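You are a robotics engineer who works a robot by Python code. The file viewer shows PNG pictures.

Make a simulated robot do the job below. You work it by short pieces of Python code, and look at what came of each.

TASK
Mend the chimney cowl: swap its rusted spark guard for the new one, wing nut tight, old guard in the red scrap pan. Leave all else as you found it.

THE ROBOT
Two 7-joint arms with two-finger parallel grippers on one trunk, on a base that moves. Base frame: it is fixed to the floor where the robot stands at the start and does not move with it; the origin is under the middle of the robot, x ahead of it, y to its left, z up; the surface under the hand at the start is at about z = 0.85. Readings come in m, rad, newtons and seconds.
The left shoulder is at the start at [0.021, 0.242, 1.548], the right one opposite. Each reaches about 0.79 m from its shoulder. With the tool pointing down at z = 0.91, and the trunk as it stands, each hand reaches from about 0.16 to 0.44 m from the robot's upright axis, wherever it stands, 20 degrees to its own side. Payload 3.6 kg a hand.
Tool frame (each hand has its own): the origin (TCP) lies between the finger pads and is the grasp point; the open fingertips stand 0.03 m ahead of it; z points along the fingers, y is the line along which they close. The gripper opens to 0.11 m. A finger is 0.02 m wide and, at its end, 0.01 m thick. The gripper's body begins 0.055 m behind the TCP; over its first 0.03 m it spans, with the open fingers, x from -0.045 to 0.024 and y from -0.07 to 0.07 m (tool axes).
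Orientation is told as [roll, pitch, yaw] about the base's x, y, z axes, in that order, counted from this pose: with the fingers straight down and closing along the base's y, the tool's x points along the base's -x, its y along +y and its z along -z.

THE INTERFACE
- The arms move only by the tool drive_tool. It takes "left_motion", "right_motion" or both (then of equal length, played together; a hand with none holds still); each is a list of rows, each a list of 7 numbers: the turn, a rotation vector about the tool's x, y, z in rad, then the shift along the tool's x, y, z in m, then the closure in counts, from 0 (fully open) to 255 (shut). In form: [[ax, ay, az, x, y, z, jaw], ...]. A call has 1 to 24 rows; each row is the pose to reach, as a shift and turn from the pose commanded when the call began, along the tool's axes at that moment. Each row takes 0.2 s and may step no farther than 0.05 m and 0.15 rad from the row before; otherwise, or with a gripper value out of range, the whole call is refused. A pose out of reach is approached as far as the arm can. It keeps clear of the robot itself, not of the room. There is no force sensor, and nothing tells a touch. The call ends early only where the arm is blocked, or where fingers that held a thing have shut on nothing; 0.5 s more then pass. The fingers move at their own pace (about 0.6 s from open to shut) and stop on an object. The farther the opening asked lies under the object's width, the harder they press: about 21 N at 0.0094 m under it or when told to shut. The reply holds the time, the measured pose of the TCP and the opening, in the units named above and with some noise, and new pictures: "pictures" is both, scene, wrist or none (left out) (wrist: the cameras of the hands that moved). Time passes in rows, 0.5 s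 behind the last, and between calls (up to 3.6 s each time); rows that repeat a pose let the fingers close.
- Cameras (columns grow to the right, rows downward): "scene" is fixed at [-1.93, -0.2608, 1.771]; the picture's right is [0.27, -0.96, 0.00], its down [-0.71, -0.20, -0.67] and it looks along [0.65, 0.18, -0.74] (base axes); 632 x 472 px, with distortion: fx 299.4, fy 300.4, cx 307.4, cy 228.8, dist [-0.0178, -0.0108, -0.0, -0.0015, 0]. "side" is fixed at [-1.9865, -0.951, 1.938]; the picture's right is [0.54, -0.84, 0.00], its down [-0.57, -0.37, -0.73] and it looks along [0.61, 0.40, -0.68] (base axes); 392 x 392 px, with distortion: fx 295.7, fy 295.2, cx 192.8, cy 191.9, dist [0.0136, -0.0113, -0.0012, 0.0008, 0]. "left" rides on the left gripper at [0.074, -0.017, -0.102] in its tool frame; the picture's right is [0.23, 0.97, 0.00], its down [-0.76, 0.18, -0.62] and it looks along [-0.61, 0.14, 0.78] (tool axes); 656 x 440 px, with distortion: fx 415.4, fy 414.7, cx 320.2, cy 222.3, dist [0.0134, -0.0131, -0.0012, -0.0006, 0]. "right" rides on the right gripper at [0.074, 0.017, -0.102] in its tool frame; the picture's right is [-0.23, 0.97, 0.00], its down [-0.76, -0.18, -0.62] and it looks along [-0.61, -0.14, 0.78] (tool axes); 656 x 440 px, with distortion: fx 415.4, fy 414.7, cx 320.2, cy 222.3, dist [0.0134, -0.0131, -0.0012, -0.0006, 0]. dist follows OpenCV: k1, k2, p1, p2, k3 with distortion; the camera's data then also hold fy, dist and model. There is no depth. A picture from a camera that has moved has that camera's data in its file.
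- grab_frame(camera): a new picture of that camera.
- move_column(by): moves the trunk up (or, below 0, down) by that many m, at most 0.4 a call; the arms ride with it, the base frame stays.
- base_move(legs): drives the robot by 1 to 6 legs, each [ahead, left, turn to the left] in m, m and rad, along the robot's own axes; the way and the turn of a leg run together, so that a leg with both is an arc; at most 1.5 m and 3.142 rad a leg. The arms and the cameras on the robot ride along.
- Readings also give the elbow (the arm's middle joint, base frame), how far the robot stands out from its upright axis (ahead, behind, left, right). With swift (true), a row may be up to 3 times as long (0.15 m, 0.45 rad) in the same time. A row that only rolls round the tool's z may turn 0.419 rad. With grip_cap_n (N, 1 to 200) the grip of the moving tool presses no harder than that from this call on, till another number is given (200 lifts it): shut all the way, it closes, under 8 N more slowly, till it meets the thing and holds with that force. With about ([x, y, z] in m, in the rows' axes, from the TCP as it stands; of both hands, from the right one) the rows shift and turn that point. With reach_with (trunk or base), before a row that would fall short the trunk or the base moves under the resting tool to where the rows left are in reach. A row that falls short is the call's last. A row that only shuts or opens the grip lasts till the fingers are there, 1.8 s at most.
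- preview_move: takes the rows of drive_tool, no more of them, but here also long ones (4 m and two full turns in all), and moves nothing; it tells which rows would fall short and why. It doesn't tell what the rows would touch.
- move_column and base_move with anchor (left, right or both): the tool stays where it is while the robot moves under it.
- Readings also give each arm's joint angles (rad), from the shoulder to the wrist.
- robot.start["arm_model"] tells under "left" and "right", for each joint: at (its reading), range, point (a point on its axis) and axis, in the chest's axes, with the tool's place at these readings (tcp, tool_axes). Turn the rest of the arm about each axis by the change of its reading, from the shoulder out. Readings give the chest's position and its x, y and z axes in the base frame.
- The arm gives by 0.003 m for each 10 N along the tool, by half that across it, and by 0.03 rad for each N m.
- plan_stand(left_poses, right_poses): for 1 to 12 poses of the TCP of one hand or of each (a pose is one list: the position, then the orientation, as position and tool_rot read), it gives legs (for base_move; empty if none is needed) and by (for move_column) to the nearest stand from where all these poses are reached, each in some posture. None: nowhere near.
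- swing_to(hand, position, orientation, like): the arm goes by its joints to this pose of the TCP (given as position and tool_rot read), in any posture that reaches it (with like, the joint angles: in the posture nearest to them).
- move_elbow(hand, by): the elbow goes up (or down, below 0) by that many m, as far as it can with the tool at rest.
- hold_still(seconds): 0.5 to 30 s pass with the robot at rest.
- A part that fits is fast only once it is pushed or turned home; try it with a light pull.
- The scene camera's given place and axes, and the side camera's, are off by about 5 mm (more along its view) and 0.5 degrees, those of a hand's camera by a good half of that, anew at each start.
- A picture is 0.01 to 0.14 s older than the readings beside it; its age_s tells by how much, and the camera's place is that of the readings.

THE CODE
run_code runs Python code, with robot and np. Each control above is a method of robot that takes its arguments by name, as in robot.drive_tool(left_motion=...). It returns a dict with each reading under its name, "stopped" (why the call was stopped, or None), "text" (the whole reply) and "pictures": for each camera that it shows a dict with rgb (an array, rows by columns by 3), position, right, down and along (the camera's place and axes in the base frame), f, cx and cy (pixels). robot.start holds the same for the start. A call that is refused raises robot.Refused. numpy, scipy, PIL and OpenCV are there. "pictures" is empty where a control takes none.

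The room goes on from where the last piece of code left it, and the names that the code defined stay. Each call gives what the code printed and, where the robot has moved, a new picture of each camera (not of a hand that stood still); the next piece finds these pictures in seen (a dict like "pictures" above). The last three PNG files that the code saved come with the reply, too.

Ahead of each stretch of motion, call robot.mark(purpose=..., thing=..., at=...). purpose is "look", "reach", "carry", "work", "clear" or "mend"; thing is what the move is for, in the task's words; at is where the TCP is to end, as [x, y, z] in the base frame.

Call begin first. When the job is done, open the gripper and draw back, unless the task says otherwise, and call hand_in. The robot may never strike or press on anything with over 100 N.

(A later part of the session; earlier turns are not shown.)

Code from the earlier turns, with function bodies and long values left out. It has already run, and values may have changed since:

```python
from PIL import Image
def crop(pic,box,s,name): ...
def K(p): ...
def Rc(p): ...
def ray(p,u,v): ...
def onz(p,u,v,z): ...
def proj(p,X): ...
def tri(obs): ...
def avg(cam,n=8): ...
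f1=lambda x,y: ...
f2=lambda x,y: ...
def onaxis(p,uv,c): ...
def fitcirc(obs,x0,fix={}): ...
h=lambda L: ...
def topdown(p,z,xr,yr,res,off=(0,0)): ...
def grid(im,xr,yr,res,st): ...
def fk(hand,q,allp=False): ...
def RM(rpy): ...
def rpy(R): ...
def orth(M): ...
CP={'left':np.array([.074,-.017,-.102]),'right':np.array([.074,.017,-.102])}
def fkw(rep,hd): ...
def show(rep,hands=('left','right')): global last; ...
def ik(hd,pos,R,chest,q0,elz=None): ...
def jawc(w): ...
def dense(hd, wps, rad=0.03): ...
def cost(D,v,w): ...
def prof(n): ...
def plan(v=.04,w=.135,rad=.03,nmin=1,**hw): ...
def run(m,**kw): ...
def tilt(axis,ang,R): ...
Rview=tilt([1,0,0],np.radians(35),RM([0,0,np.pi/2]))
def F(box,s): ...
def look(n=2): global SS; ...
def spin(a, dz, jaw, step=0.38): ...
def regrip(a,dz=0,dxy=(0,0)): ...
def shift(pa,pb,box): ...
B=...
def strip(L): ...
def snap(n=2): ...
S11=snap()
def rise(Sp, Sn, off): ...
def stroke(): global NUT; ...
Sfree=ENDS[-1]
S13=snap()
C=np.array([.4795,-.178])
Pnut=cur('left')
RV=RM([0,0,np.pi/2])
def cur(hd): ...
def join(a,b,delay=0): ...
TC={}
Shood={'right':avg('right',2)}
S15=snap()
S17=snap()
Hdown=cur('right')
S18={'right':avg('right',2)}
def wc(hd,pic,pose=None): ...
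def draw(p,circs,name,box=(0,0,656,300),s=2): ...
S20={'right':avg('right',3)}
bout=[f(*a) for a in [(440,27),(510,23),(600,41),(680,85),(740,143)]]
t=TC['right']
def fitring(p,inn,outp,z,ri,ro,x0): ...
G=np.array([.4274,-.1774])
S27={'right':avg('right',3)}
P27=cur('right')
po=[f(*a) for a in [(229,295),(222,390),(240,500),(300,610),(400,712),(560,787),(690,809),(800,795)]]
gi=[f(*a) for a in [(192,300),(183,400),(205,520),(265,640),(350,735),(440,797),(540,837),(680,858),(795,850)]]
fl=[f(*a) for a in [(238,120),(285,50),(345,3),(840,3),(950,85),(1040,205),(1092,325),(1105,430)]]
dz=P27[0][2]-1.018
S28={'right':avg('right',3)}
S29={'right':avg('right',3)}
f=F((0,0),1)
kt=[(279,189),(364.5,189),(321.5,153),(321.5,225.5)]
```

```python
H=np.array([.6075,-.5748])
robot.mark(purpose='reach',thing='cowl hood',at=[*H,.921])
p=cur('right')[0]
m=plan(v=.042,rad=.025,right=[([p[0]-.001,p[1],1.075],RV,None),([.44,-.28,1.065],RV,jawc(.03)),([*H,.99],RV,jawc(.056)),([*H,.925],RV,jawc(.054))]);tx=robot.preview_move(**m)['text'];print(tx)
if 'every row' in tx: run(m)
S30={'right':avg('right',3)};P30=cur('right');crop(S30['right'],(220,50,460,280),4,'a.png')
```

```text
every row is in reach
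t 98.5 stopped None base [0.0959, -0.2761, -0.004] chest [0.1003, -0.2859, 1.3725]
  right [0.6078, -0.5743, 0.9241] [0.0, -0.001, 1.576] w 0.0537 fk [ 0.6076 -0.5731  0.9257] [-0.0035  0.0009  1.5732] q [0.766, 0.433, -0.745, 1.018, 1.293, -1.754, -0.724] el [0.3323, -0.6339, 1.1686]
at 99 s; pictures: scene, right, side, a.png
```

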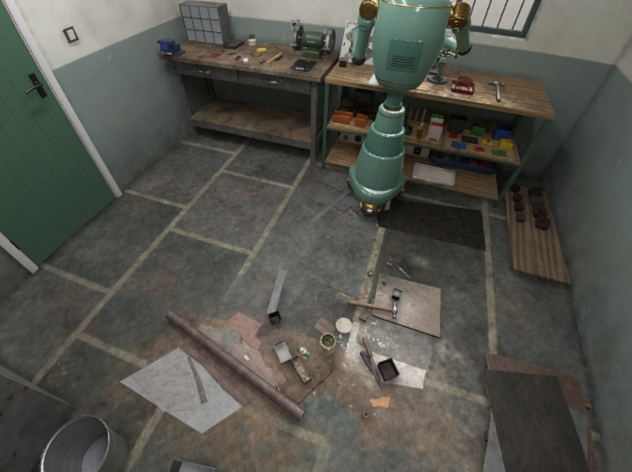

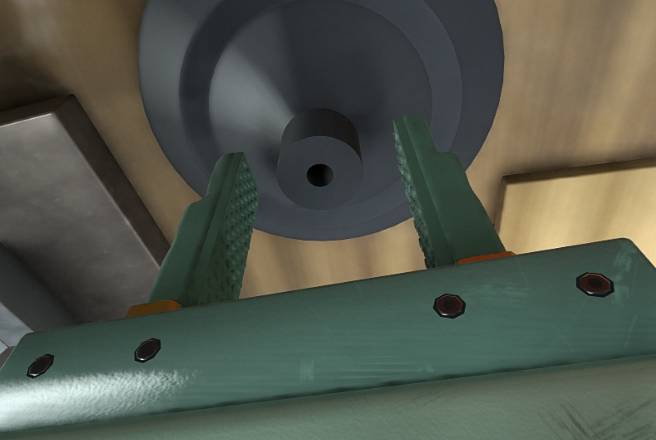

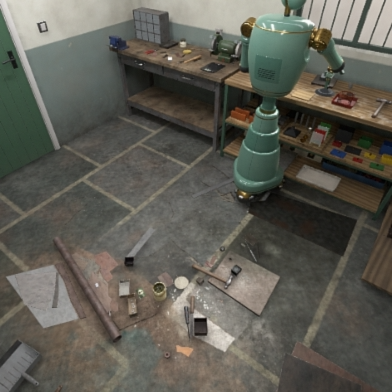

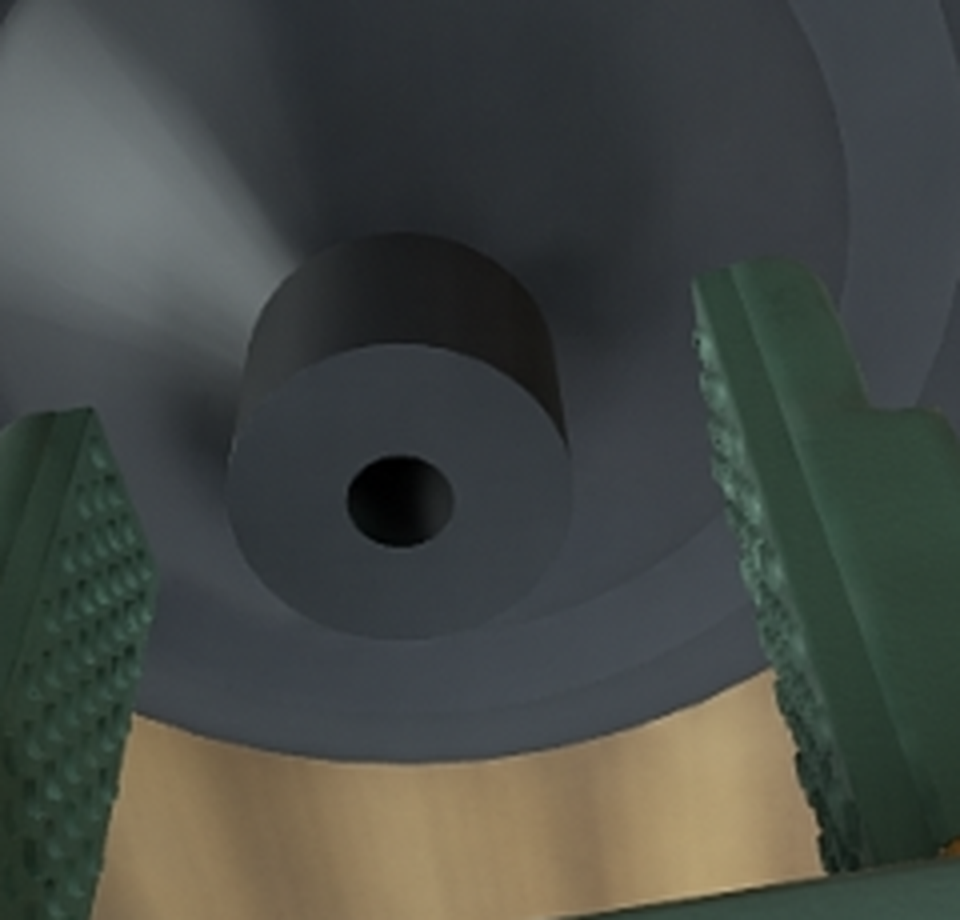

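```python
from scipy.ndimage import map_coordinates,gaussian_filter
def edges(cam,pic,c,angs,dr=.002):
    g=[gaussian_filter(pic['rgb'][...,k].astype(float),.7) for k in range(3)];out=[]
    for a in np.radians(angs):
        rr=c[3]+np.linspace(-dr,dr,81);uv=proj(cam,np.c_[c[0]+rr*np.cos(a),c[1]+rr*np.sin(a),rr*0+c[2]])
        if uv.min()<1: continue
        pr=np.array([map_coordinates(x,[uv[:,1],uv[:,0]],order=3) for x in g]);d=np.linalg.norm(np.gradient(pr,axis=1),axis=0);i=d.argmax()
        if 3<i<77: out.append(tuple(uv[i]))
    return out
def refine(cam,pic,c,angs,fix,dr=.002):
    for it in range(3):
        e=edges(cam,pic,c,angs,dr if it==0 else dr/2);c,s=fitcirc([(cam,e)],c,fix)
        rs=np.array([np.hypot(*(onz(cam,*a,c[2])[:2]-c[:2]))-c[3] for a in e]);e=[a for a,q in zip(e,rs) if abs(q)<2*s];c,s=fitcirc([(cam,e)],c,fix)
    return c,round(s,5),len(e)
ka=np.r_[-60:45:5,115:235:5];ra=np.r_[70:130:3,160:185:3,222:275:3]
for n,S,z in (('first',Shood,.0125),('lifted',S15,.0125),('down',S17,.0125),('now',S30,.0165)):
    print(n,refine(t,S['right'],[0.0,0,z,.0145],ka,{'r':.0147}),refine(t,S['right'],[0,0,z+.057,.079],ra,{'r':.0793},.004))
print(onz(t,322.3,186.5,.0125),onz(t,220+401/4-.5,50+501/4-.5,.0165))
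```

```text
first (array([-0.0016, -0.0002,  0.0145,  0.0147]), np.float64(5e-05), 42) (array([-0.0011, -0.0002,  0.0718,  0.0793]), np.float64(0.00019), 40)
lifted (array([-0.0014, -0.0002,  0.0142,  0.0147]), np.float64(8e-05), 41) (array([-0.0011, -0.0002,  0.0717,  0.0793]), np.float64(0.00016), 38)
down (array([-0.0014, -0.0002,  0.0141,  0.0147]), np.float64(9e-05), 42) (array([-0.0017, -0.0001,  0.0719,  0.0793]), np.float64(0.00015), 41)
now (array([ 0.0007, -0.0007,  0.0182,  0.0147]), np.float64(9e-05), 43) (array([-0.0002, -0.0005,  0.0763,  0.0793]), np.float64(0.00018), 41)
[-0.0003  0.      0.0125] [ 0.0019 -0.0003  0.0165]
at 99 s; pictures: none, as the robot has not moved
```

```python
run({'right_motion':[[0,0,0,.0018,-.0004,.004,round(jawc(.042))],[0,0,0,.0018,-.0004,.004,255]]})
robot.mark(purpose='carry',thing='cowl hood',at=[.48,-.178,1.066])
if .027<last['right_gripper_width']<.033:
    show(robot.move_column(by=.175));print(last['text'][-80:])
    m=plan(v=.042,right=[([.50,-.32,1.158],RV,255),([.48,-.178,1.155],RV,255)]);tx=robot.preview_move(**m)['text'];print(tx)
    if 'every row' in tx and last['right_position'][2]>1.08: run(m)
S31={'right':avg('right',3)};P31=cur('right')
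print(refine(t,S31['right'],[0.0,0,.0125,.0145],ka,{'r':.0147}),refine(t,S31['right'],[0,0,.07,.079],ra,{'r':.0793},.004))
```

```text
t 99.2 stopped None base [0.0959, -0.2761, -0.004] chest [0.0997, -0.2861, 1.3715]
  right [0.6064, -0.5756, 0.9215] [0.002, -0.001, 1.578] w 0.0303 fk [ 0.6072 -0.5744  0.9222] [-0.0001 -0.0021  1.5747] q [0.768, 0.429, -0.745, 1.0, 1.292, -1.744, -0.74] el [0.3329, -0.6334, 1.1694]
t 101.9 stopped None base [0.0959, -0.2761, -0.004] chest [0.09, -0.2876, 1.5476]
  left [0.481, 0.0586, 1.1357] [-0.003, 0.001, 1.656] w 0.0168 fk [0.4813 0.059  1.1353] [-0.0027  0.0014  1.6582] q [0.225, 0.11, 0.225, 1.674, 1.031, -2.475, 2.405] el [0.21, 0.0071, 1.2513]
  right [0.6074, -0.5748, 1.0946] [0.001, -0.002, 1.576] w 0.0303 fk [ 0.6076 -0.5758  1.0962] [ 0.001  -0.0006  1.5749] q [0.744, 0.36, -0.642, 0.909, 1.201, -1.752, -0.808] el [0.3327, -0.6131, 1.3417]
t axes: [[1.0, -0.0032, 0.0001], [0.0032, 1.0, 0.0059], [-0.0002, -0.0059, 1.0]]
every row is in reach
t 105.4 stopped None base [0.0959, -0.2761, -0.004] chest [0.0899, -0.2874, 1.5484]
  right [0.4815, -0.1775, 1.1555] [-0.003, -0.001, 1.566] w 0.0303 fk [ 0.4811 -0.1782  1.1571] [-0.0056  0.0002  1.5661] q [0.859, -0.227, -1.229, 1.049, 1.354, -1.948, 0.204] el [0.3469, -0.4243, 1.3585]
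(array([-0.0005, -0.0002,  0.0161,  0.0147]), np.float64(9e-05), 42) (array([-0.001 , -0.0001,  0.0739,  0.0793]), np.float64(0.00024), 40)
at 105 s; pictures: scene, right, left, side
```

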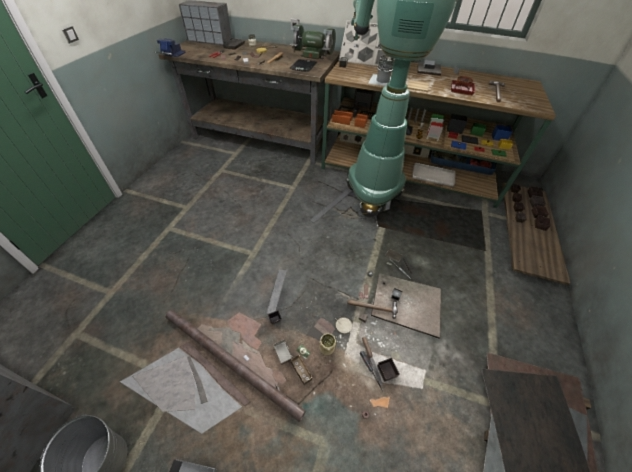

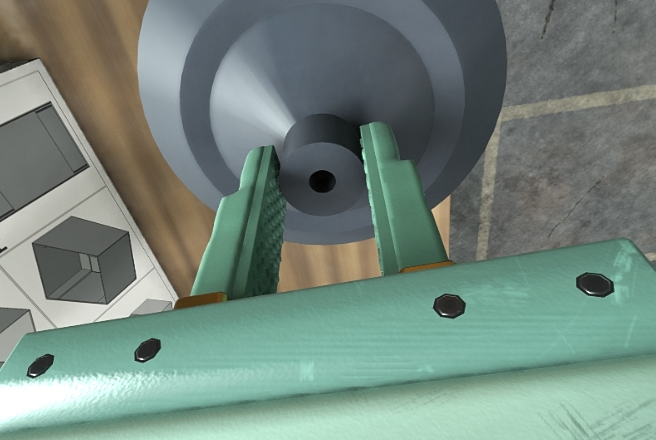

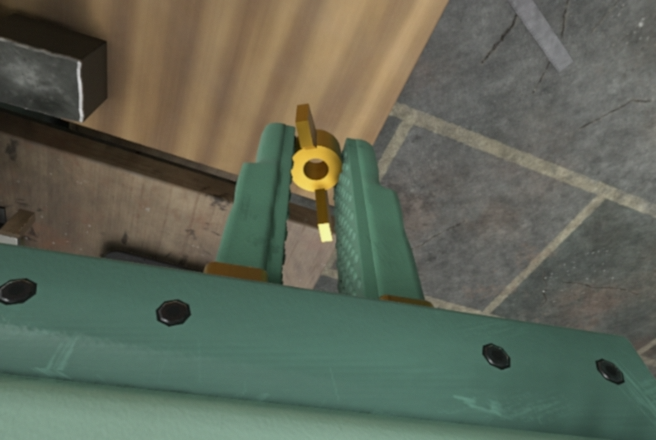

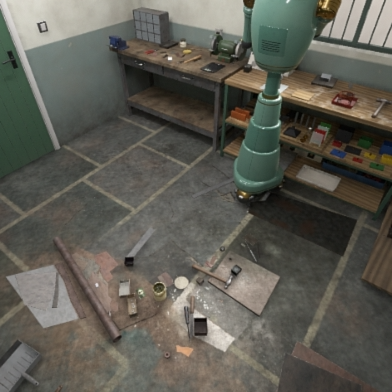

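```python
HT=np.array([.4801,-.1773])
run(plan(v=.018,right=[([*HT,1.111],RM([.001,-.002,1.57]),255)]))
S32={'right':avg('right',2)};P32=cur('right');print(P32[0],rpy(P32[1]))
print(S32['right']['position']-P32[1]@CP['right'])
print(refine(t,S32['right'],[0.0,0,.0155,.0145],ka,{'r':.0147}),refine(t,S32['right'],[0,0,.073,.079],ra,{'r':.0793},.004))
```

```text
t 107.2 stopped None base [0.0959, -0.2761, -0.004] chest [0.0909, -0.2853, 1.5476]
  right [0.4816, -0.1765, 1.1098] [0.005, 0.003, 1.574] w 0.0303 fk [ 0.4835 -0.1755  1.1094] [0.005  0.0015 1.576 ] q [0.826, -0.278, -1.258, 0.855, 1.246, -1.752, 0.031] el [0.3361, -0.4062, 1.3559]
[ 0.4825 -0.176   1.1096] [0.005  0.0023 1.575 ]
[ 0.4832 -0.1759  1.1099]
(array([-0.0006, -0.0001,  0.0162,  0.0147]), np.float64(6e-05), 42) (array([-0.0011, -0.0001,  0.074 ,  0.0793]), np.float64(0.00017), 40)
at 107 s; pictures: scene, right, side
```

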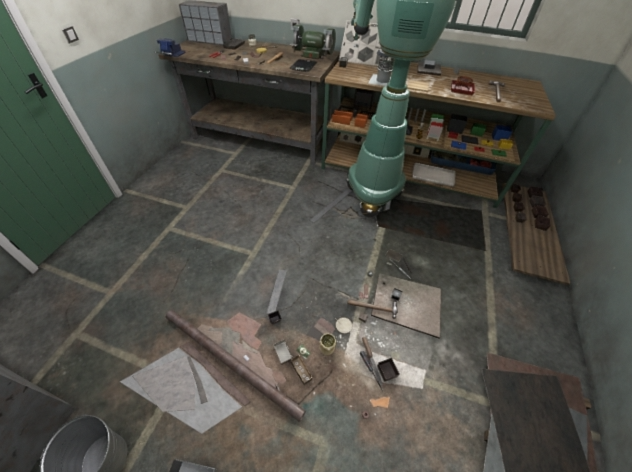

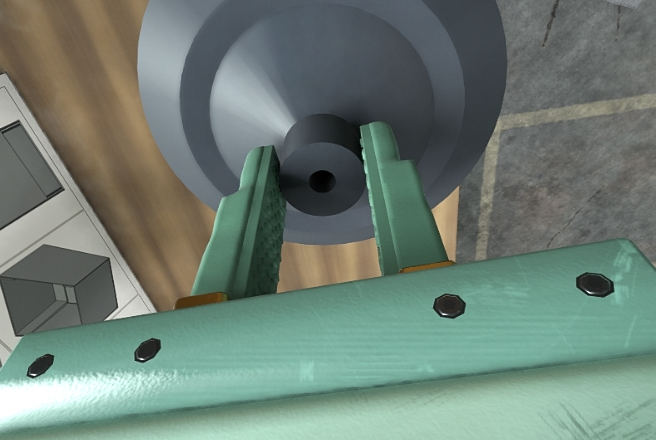

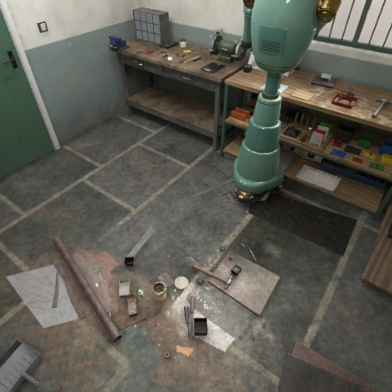

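```python
def rel(hd,ds,jaw=255):
    R=cur(hd)[1];return {hd+'_motion':[[0,0,0,*(R.T@np.array(d)),jaw] for d in ds]}
run(rel('right',[(-.0023,-.0011,-.002),(-.0023,-.0011,-.005),(-.0023,-.0011,-.009)]))
def chk():
    global S33
    S33={'right':avg('right',2)};P=cur('right');print(P[0],rpy(P[1]),S33['right']['position']-P[1]@CP['right'])
    print(refine(t,S33['right'],[0.0,0,.0155,.0145],ka,{'r':.0147}),refine(t,S33['right'],[0,0,.073,.079],ra,{'r':.0793},.004))
    crop(S33['right'],(260,100,390,240),5,'a.png')
chk()
```

```text
t 108.2 stopped None base [0.0959, -0.2761, -0.004] chest [0.0908, -0.2854, 1.5476]
  right [0.4789, -0.1778, 1.1002] [0.005, 0.003, 1.576] w 0.0303 fk [ 0.4797 -0.1758  1.1001] [0.0029 0.0027 1.578 ] q [0.812, -0.281, -1.269, 0.84, 1.225, -1.723, 0.017] el [0.3296, -0.4079, 1.3519]
[ 0.4793 -0.1768  1.1002] [0.0039 0.0028 1.577 ] [ 0.4787 -0.1764  1.1019]
(array([-0.0007, -0.0001,  0.0163,  0.0147]), np.float64(4e-05), 41) (array([-0.0009, -0.0001,  0.0739,  0.0793]), np.float64(0.00028), 39)
at 108 s; pictures: scene, right, side, a.png
```

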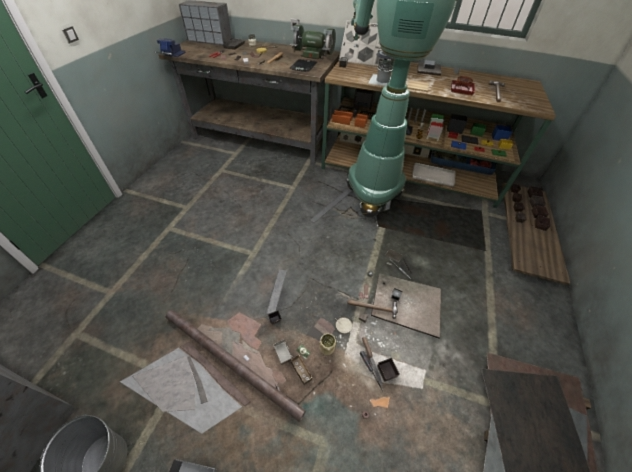

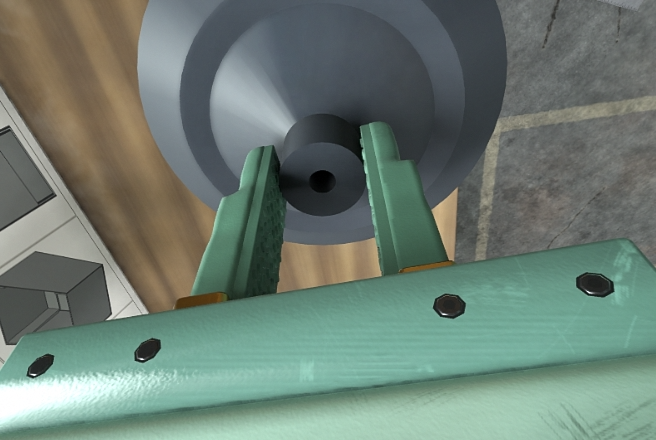

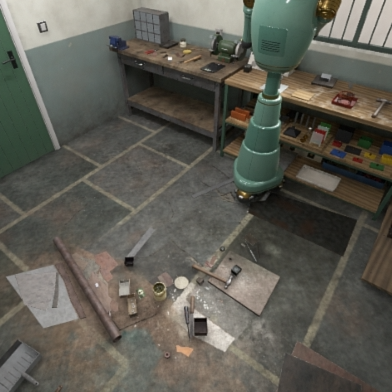

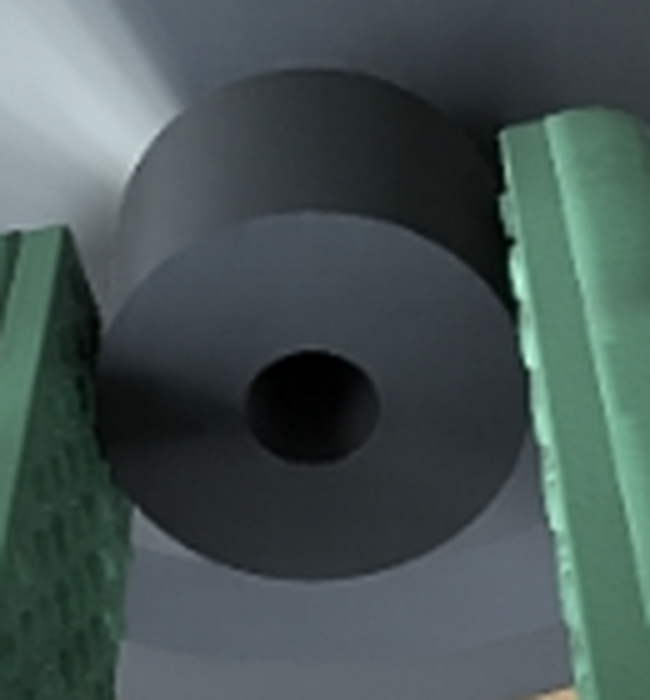

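```python
z0=cur('right')[0][2]
run(rel('right',[(.0002,-.0003,-.004),(.0002,-.0003,-.008),(.0002,-.0003,-.011)]))
z1=cur('right')[0][2]
if z0-z1>.009:
    d=z1-1.0668
    run(rel('right',[(0,0,-d*s) for s in (.28,.56,.82,1)]))
chk()
```

```text
t 109.0 stopped None base [0.0959, -0.2761, -0.004] chest [0.091, -0.2854, 1.5476]
  right [0.4787, -0.1782, 1.09] [0.004, 0.003, 1.576] w 0.0303 fk [ 0.4798 -0.1766  1.0896] [0.0033 0.0026 1.5754] q [0.805, -0.293, -1.276, 0.794, 1.204, -1.677, -0.016] el [0.3306, -0.4053, 1.3533]
t 110.2 stopped None base [0.0959, -0.2761, -0.004] chest [0.0911, -0.2862, 1.5481]
  right [0.4781, -0.1795, 1.0685] [0.0, 0.0, 1.577] w 0.0303 fk [ 0.4796 -0.1784  1.069 ] [0.0006 0.     1.5758] q [0.82, -0.319, -1.36, 0.686, 1.223, -1.548, -0.082] el [0.3263, -0.3962, 1.3555]
[ 0.4789 -0.179   1.0687] [0.0003 0.     1.5764] [ 0.4802 -0.1763  1.068 ]
(array([-0.0006, -0.0002,  0.0162,  0.0147]), np.float64(6e-05), 42) (array([-0.0011, -0.0001,  0.074 ,  0.0793]), np.float64(0.00017), 40)
at 110 s; pictures: scene, right, side, a.png
```

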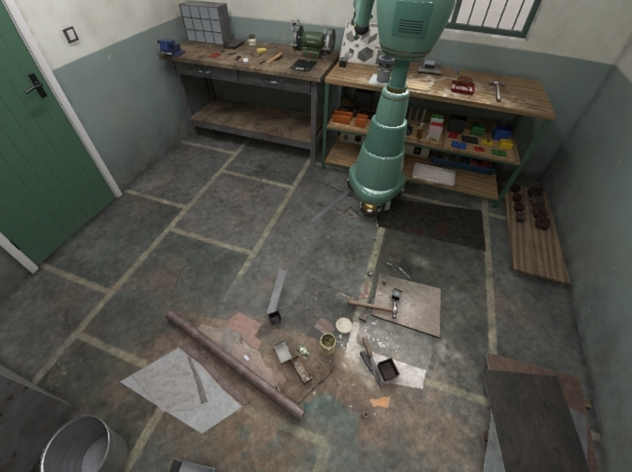

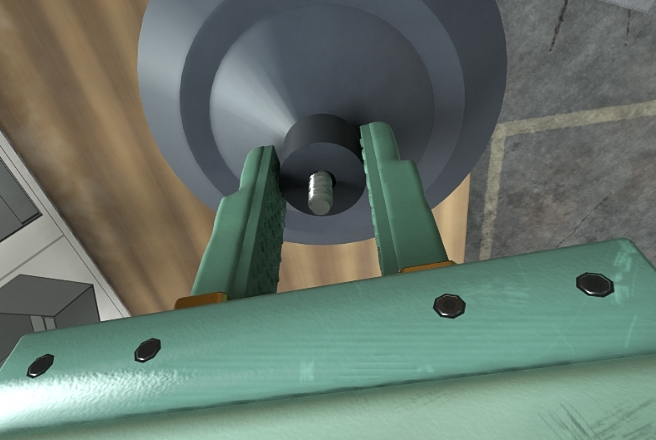

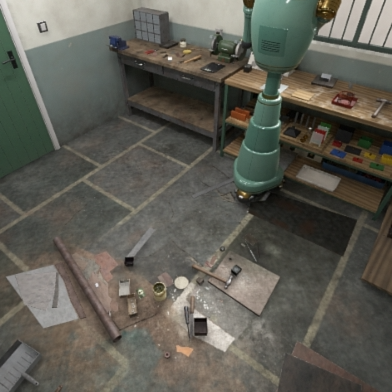

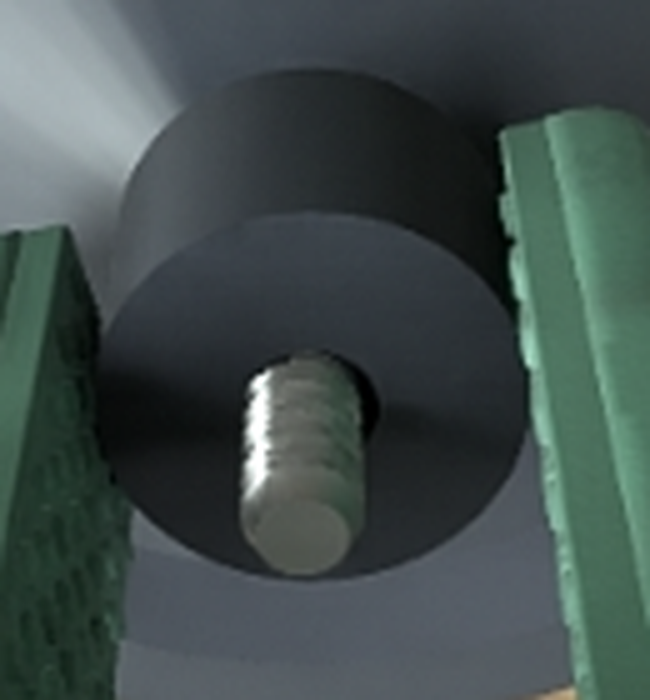

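```python
robot.mark(purpose='clear',thing='cowl hood',at=[.47,-.341,1.09])
run({'right_motion':[[0,0,0,0,0,0,round(jawc(.055))]]})
S34={'right':avg('right',2)};crop(S34['right'],(220,50,460,280),3,'d.png')
mr=plan(v=.032,w=.1,rad=.02,right=[([C[0],C[1]-.005,1.10],RV,jawc(.07)),([.47,-.341,1.09],Rview,jawc(.11))])
Rn=Pnut[1];Rn=RM([0,0,rpy(Rn)[2]])
ml=plan(v=.035,rad=.015,left=[([.4793,-.1775,1.13],Rn,255),([.4793,-.1775,1.106],Rn,255)])
m=join(mr,ml,3);tx=robot.preview_move(**m)['text'];print(len(m['left_motion']),tx)
robot.mark(purpose='carry',thing='wing nut',at=[.4793,-.1775,1.09])
if 'every row' in tx: run(m)
S35=snap(3);strip([S13,S35]);print(Pnut[0],cur('left')[0])
```

```text
t 110.7 stopped None base [0.0958, -0.2761, -0.004] chest [0.0883, -0.2868, 1.5461]
  right [0.4754, -0.1792, 1.0659] [-0.001, 0.0, 1.576] w 0.0554 fk [ 0.4766 -0.1798  1.066 ] [-0.0021 -0.0002  1.5756] q [0.817, -0.314, -1.363, 0.693, 1.22, -1.546, -0.079] el [0.329, -0.3959, 1.3549]
12 every row is in reach
t 114.1 stopped None base [0.0959, -0.2761, -0.004] chest [0.0884, -0.2873, 1.5458]
  right [0.469, -0.34, 1.0922] [0.004, -0.608, 1.561] w 0.1084 fk [ 0.4684 -0.3391  1.0917] [ 0.0026 -0.6105  1.5616] q [0.534, 0.476, -1.045, 1.525, 1.482, -1.197, -0.541] el [0.2721, -0.6397, 1.304]
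  left [0.4782, -0.1762, 1.1051] [-0.002, 0.002, 1.66] w 0.0168 fk [ 0.478  -0.1766  1.1049] [-0.0044  0.0029  1.6564] q [0.227, -0.105, -0.307, 1.573, 0.808, -2.286, 2.808] el [0.2098, -0.078, 1.2505]
[ 0.4795 -0.1776  1.0963] [ 0.4781 -0.1764  1.105 ]
at 114 s; pictures: scene, right, left, side, d.png, s.png
```

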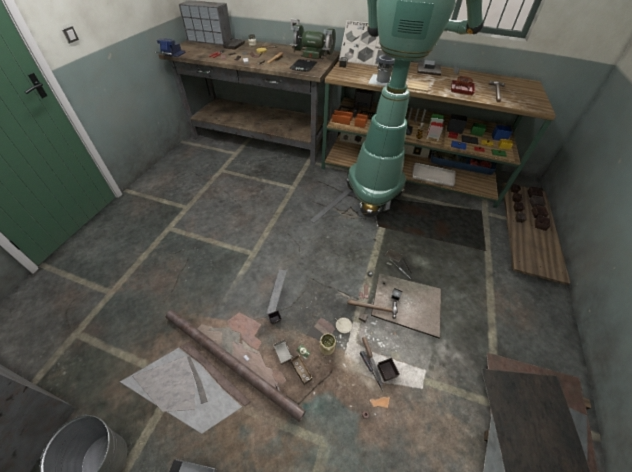

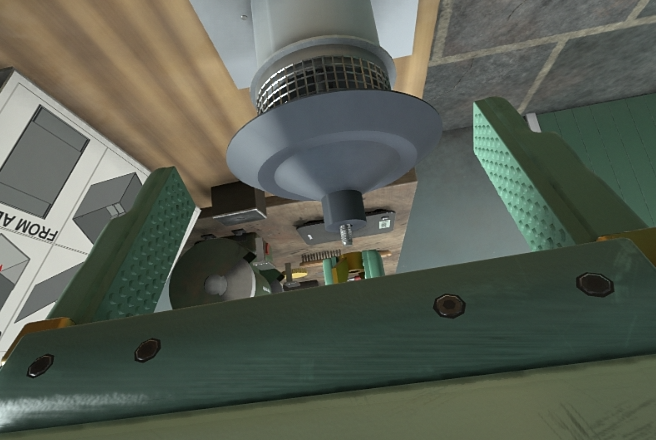

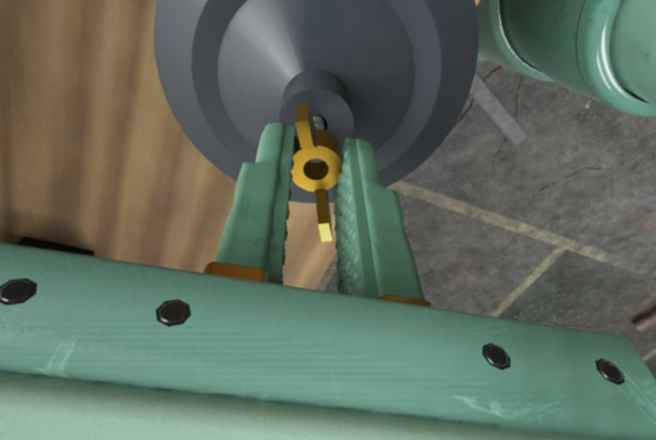

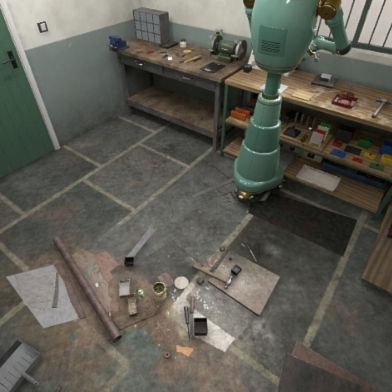

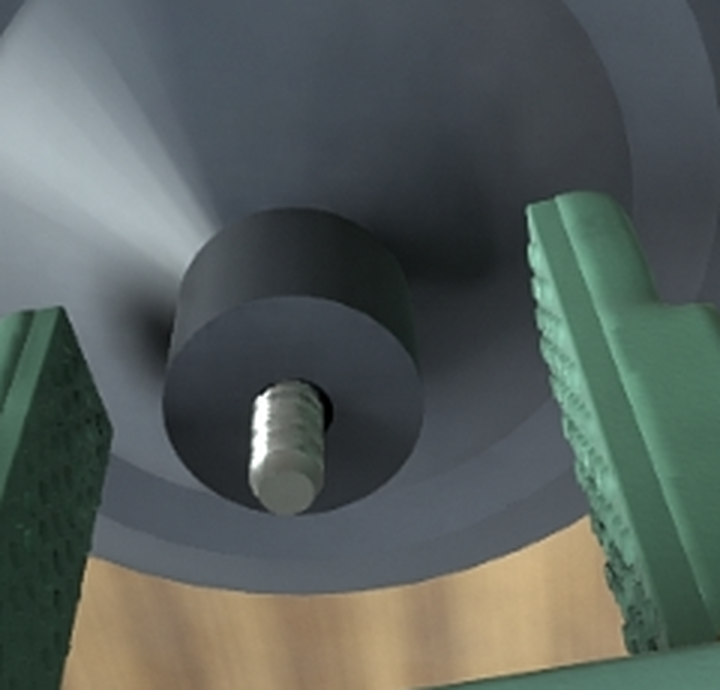

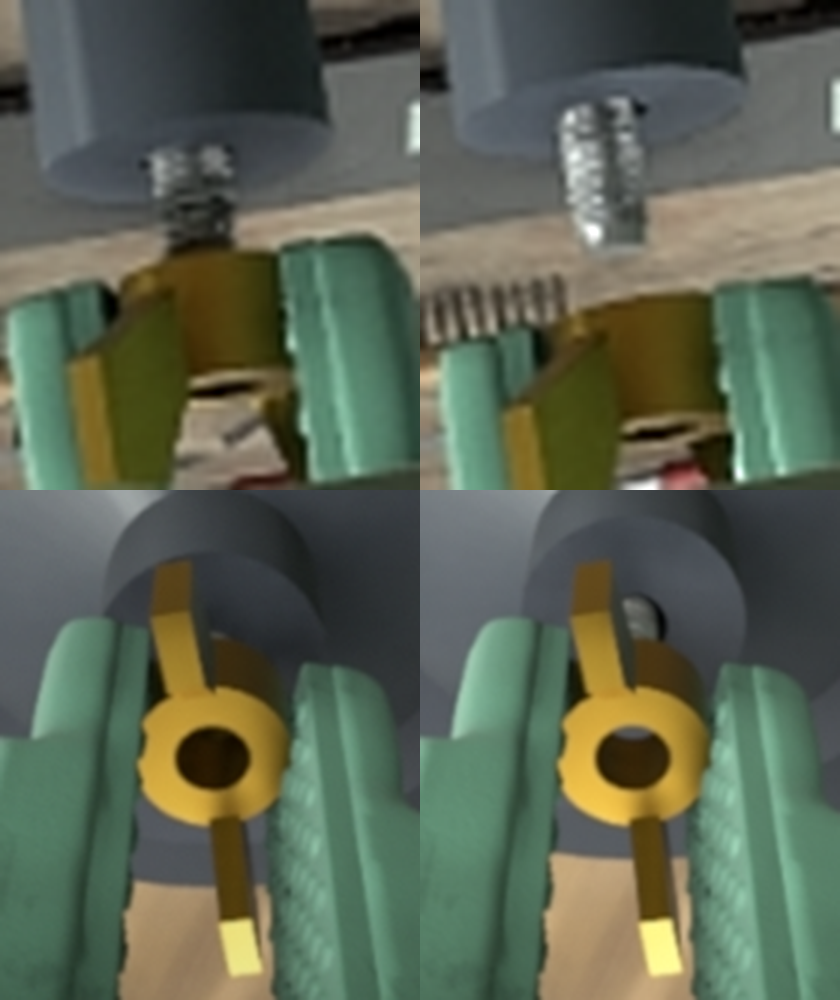

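```python
tl=TC['left']
for n,S,z in (('free',Sfree,1.0905-1.053),('S13',S13,1.0963-1.053),('now',S35,1.105-1.053)):
    a=np.r_[-75:75:4]
    print(n,refine(tl,S['left'],[0.0,0,z,.0146],a,{'r':.0146,'z':z}),refine(tl,S['left'],[0,0,z+.057,.079],np.r_[80:140:3,165:185:3,222:280:3],{'r':.079},.004))
print('rim fit right',)
for S in (S13,S35):
    p=S['right'];print(refine(p,p,[.479,-.178,.996,.079],np.r_[140:400:5],{'r':.079},.004),refine(p,p,[.479,-.178,.941,.057],np.r_[180:360:5],{'r':.057},.002))
Image.fromarray(np.vstack([np.array(Image.fromarray(S['right']['rgb']).crop((215,15,455,135)).resize((1200,600),Image.LANCZOS)) for S in (S13,S35)])).save('a.png')
```

```text
free (array([ 0.0015, -0.    ,  0.0375,  0.0146]), np.float64(0.00018), 30) (array([ 0.002 , -0.0007,  0.093 ,  0.079 ]), np.float64(9e-05), 41)
S13 (array([ 0.0012, -0.0003,  0.0433,  0.0146]), np.float64(7e-05), 33) (array([ 0.0019, -0.0008,  0.0986,  0.079 ]), np.float64(0.00012), 44)
now (array([ 0.0023, -0.0002,  0.052 ,  0.0146]), np.float64(0.0001), 36) (array([ 0.0027, -0.0006,  0.1072,  0.079 ]), np.float64(9e-05), 43)
rim fit right
(array([ 0.4801, -0.1769,  0.9961,  0.079 ]), np.float64(0.00064), 49) (array([ 0.4798, -0.1789,  0.9414,  0.057 ]), np.float64(0.00024), 33)
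(array([ 0.4779, -0.1794,  0.9975,  0.079 ]), np.float64(0.0005), 48) (array([ 0.4786, -0.1802,  0.9423,  0.057 ]), np.float64(0.00026), 31)
at 114 s; pictures: a.png
```

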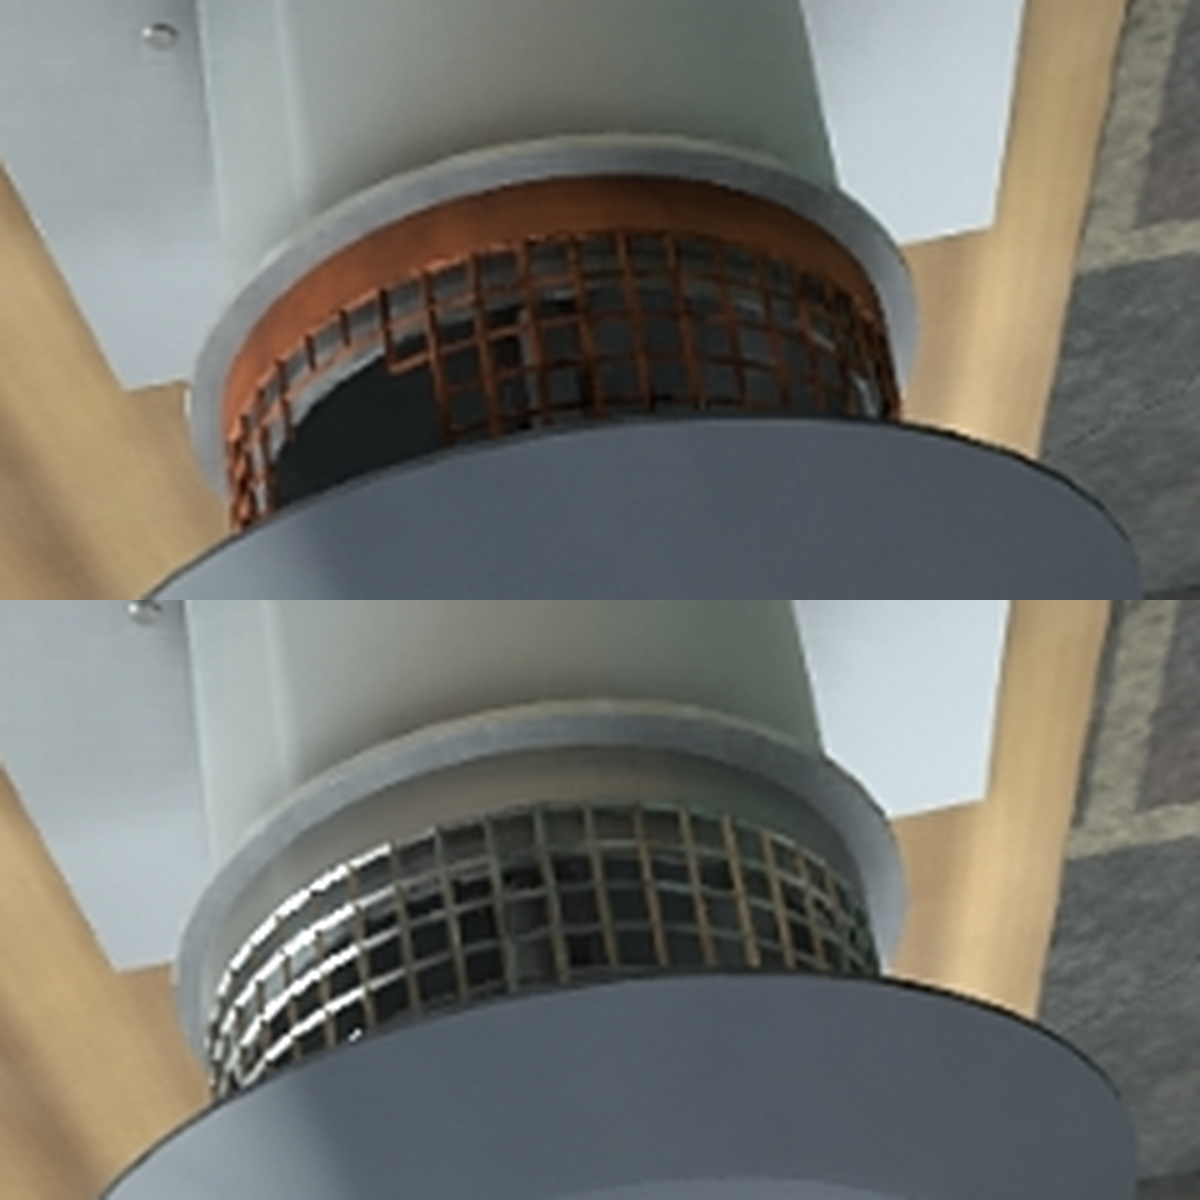

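```python
run({'left_motion':[[0,0,0,.0009,-.001,z,255] for z in (.003,.006,.009,.0115)]})
S36=snap(3);strip([Sfree,S13,S36]);print(cur('left')[0])
```

```text
t 115.2 stopped None base [0.0959, -0.2761, -0.004] chest [0.0884, -0.2883, 1.5481]
  left [0.4805, -0.1768, 1.0936] [-0.002, 0.0, 1.658] w 0.0168 fk [ 0.4795 -0.1783  1.0942] [-0.0014  0.0013  1.6578] q [0.229, -0.105, -0.307, 1.525, 0.763, -2.215, 2.765] el [0.2121, -0.0769, 1.2544]
[ 0.48   -0.1775  1.0939]
at 115 s; pictures: scene, left, side, s.png
```

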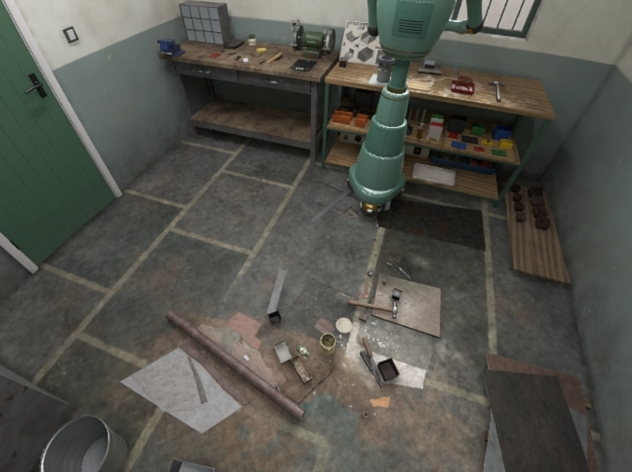

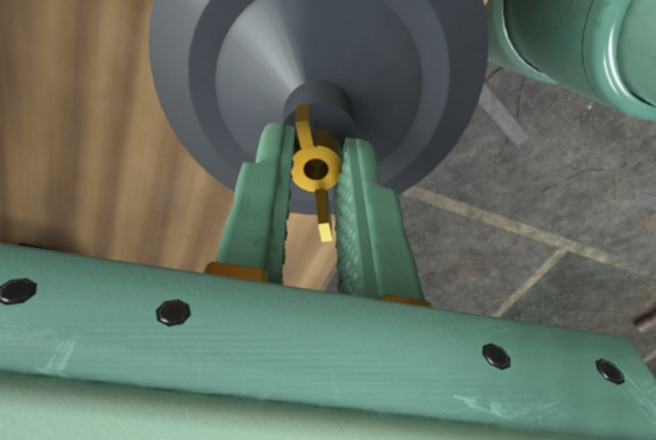

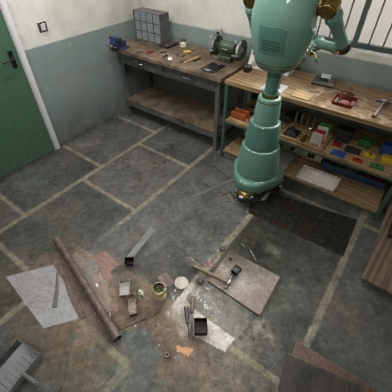

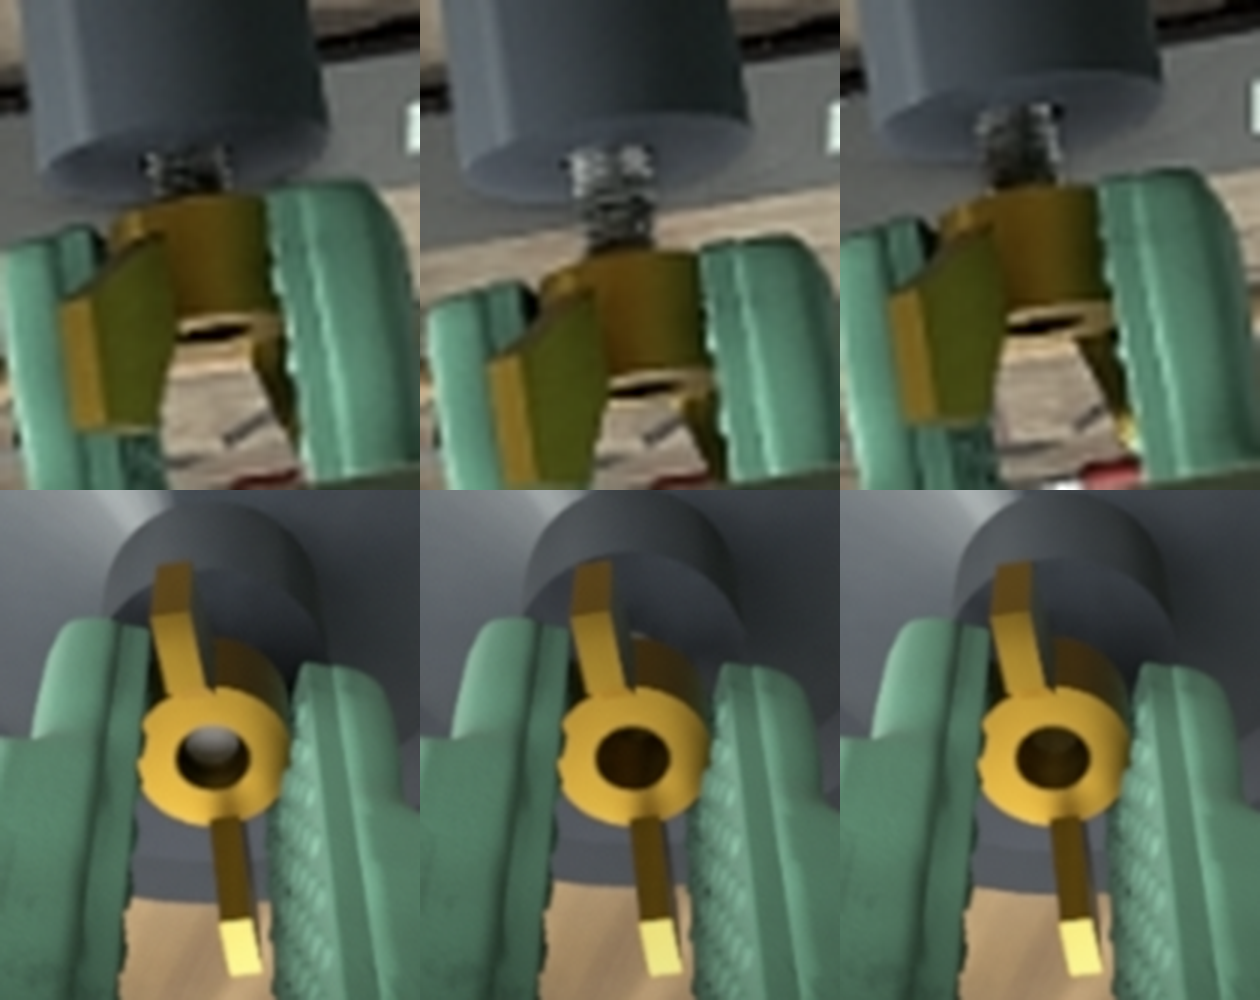

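```python
robot.mark(purpose='work',thing='wing nut',at=[.4795,-.178,1.085])
rows=[[0,0,0,0,.0003,z,255] for z in (.003,.0057)]+[[0,0,r_[2],0,.0003,r_[5]+.0057,255] for r_ in spin(-5.48,-.0011,255)]
run({'left_motion':rows})
T1=snap(3);strip([S11,S36,T1]);print(cur('left')[0]);ON=5.48
```

```text
t 119.4 stopped None base [0.0959, -0.2761, -0.004] chest [0.0899, -0.2867, 1.5479]
  left [0.4789, -0.1768, 1.0882] [0.001, -0.004, 2.464] w 0.0168 fk [ 0.4794 -0.1765  1.089 ] [ 0.     -0.0031  2.4658] q [0.7, 0.401, -1.218, 1.513, 1.346, -1.773, -2.26] el [0.3134, 0.0568, 1.3243]
[ 0.4792 -0.1767  1.0886]
at 119 s; pictures: scene, left, side, s.png
```

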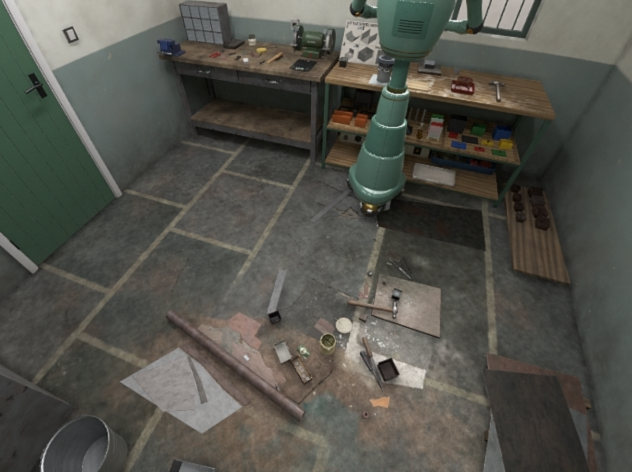

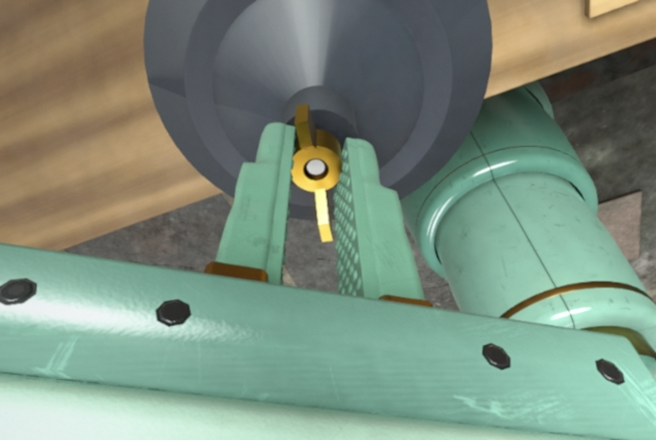

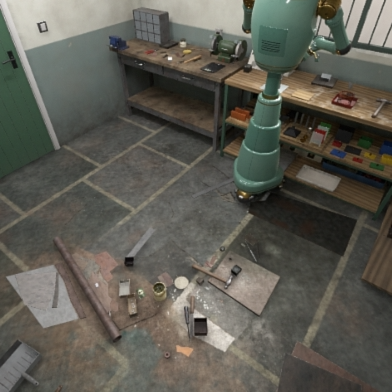

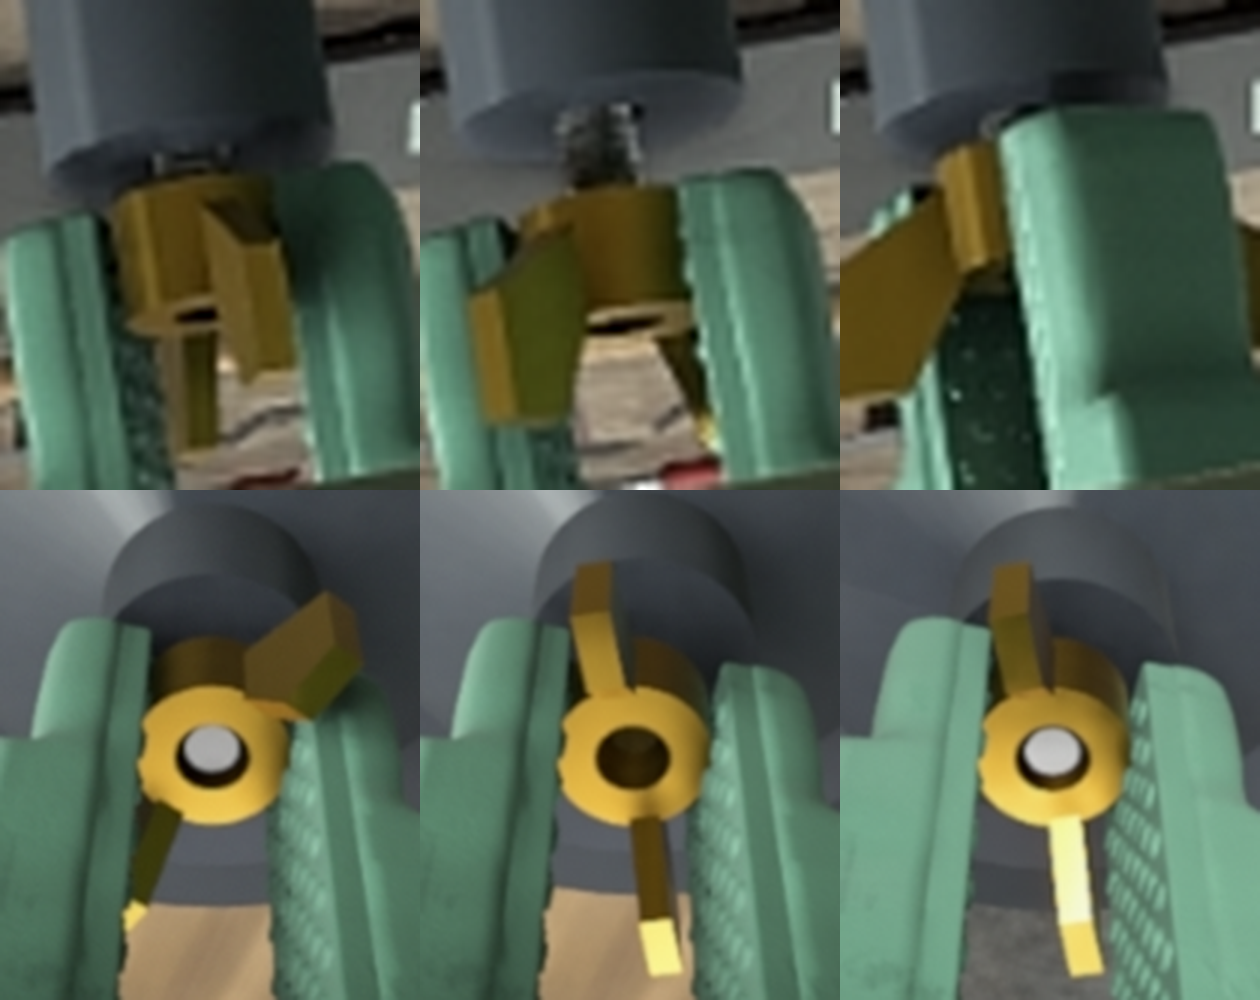

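```python
TT=[T1]
for a,dz in ((3.94,.0013),(5.48,0),(3.94,0)):
    regrip(a,dz)
    if not (.0155<last['left_gripper_width']<.0185) or last['stopped']: break
    run({'left_motion':spin(-a,-a*.00125/2/np.pi,255)});ON+=a;TT.append(snap(2))
    if last['stopped'] or last['left_gripper_width']>.0172: break
strip(TT[-3:]);print(ON)
print({k:list(map(float,shift(S36['right'],TT[-1]['right'],b))) for k,b in B.items()})
```

```text
t 123.3 stopped None base [0.0959, -0.2761, -0.004] chest [0.0891, -0.2867, 1.548]
  left [0.4795, -0.1776, 1.0897] [0.0, 0.0, 0.122] w 0.0169 fk [ 0.4788 -0.1779  1.0896] [-0.0009  0.0009  0.1212] q [0.384, 0.183, -0.695, 1.513, 1.101, -2.093, 1.511] el [0.2492, 0.0029, 1.2692]
t 126.3 stopped None base [0.0959, -0.2761, -0.004] chest [0.0884, -0.2881, 1.5459]
  left [0.4781, -0.1778, 1.0886] [0.0, -0.004, 2.465] w 0.0168 fk [ 0.4775 -0.1792  1.0871] [ 0.0004 -0.0034  2.462 ] q [0.714, 0.403, -1.239, 1.513, 1.353, -1.761, -2.257] el [0.3161, 0.0586, 1.3274]
t 131.2 stopped None base [0.0958, -0.2761, -0.004] chest [0.0879, -0.2875, 1.5489]
  left [0.4791, -0.1784, 1.0874] [0.005, 0.002, 1.663] w 0.0169 fk [ 0.4784 -0.1785  1.089 ] [ 0.004  -0.0003  1.6639] q [0.237, -0.084, -0.335, 1.503, 0.778, -2.19, 2.784] el [0.2131, -0.0729, 1.2519]
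t 135.0 stopped None base [0.0959, -0.2761, -0.004] chest [0.0893, -0.2871, 1.5482]
  left [0.4798, -0.1782, 1.0865] [-0.001, -0.002, 2.465] w 0.0169 fk [ 0.4786 -0.1784  1.0866] [0.0011 0.0006 2.463 ] q [0.705, 0.4, -1.232, 1.506, 1.34, -1.752, -2.267] el [0.3123, 0.0601, 1.3276]
t 139.3 stopped None base [0.0959, -0.2761, -0.004] chest [0.0891, -0.2872, 1.5465]
  left [0.48, -0.1783, 1.0875] [0.001, -0.002, 0.122] w 0.0169 fk [ 0.4796 -0.1773  1.0864] [ 0.0001 -0.0017  0.122 ] q [0.386, 0.187, -0.7, 1.508, 1.096, -2.08, 1.506] el [0.2481, 0.0027, 1.2667]
t 142.3 stopped None base [0.0959, -0.2761, -0.004] chest [0.0892, -0.2869, 1.5464]
  left [0.4798, -0.1782, 1.0866] [0.001, -0.003, 2.462] w 0.0168 fk [ 0.4791 -0.177   1.0849] [-0.0008 -0.0021  2.4612] q [0.714, 0.403, -1.244, 1.504, 1.346, -1.747, -2.267] el [0.3186, 0.0604, 1.3293]
18.84
{'plL': [0.67, 0.43], 'plR': [0.6, 0.41], 'rimL': [1.03, 0.62], 'rimR': [1.0, -0.04], 'knob': [0.79, 0.28], 'bg': [0.65, 0.48], 'flange': [0.67, 0.69]}
at 142 s; pictures: scene, side, s.png
```

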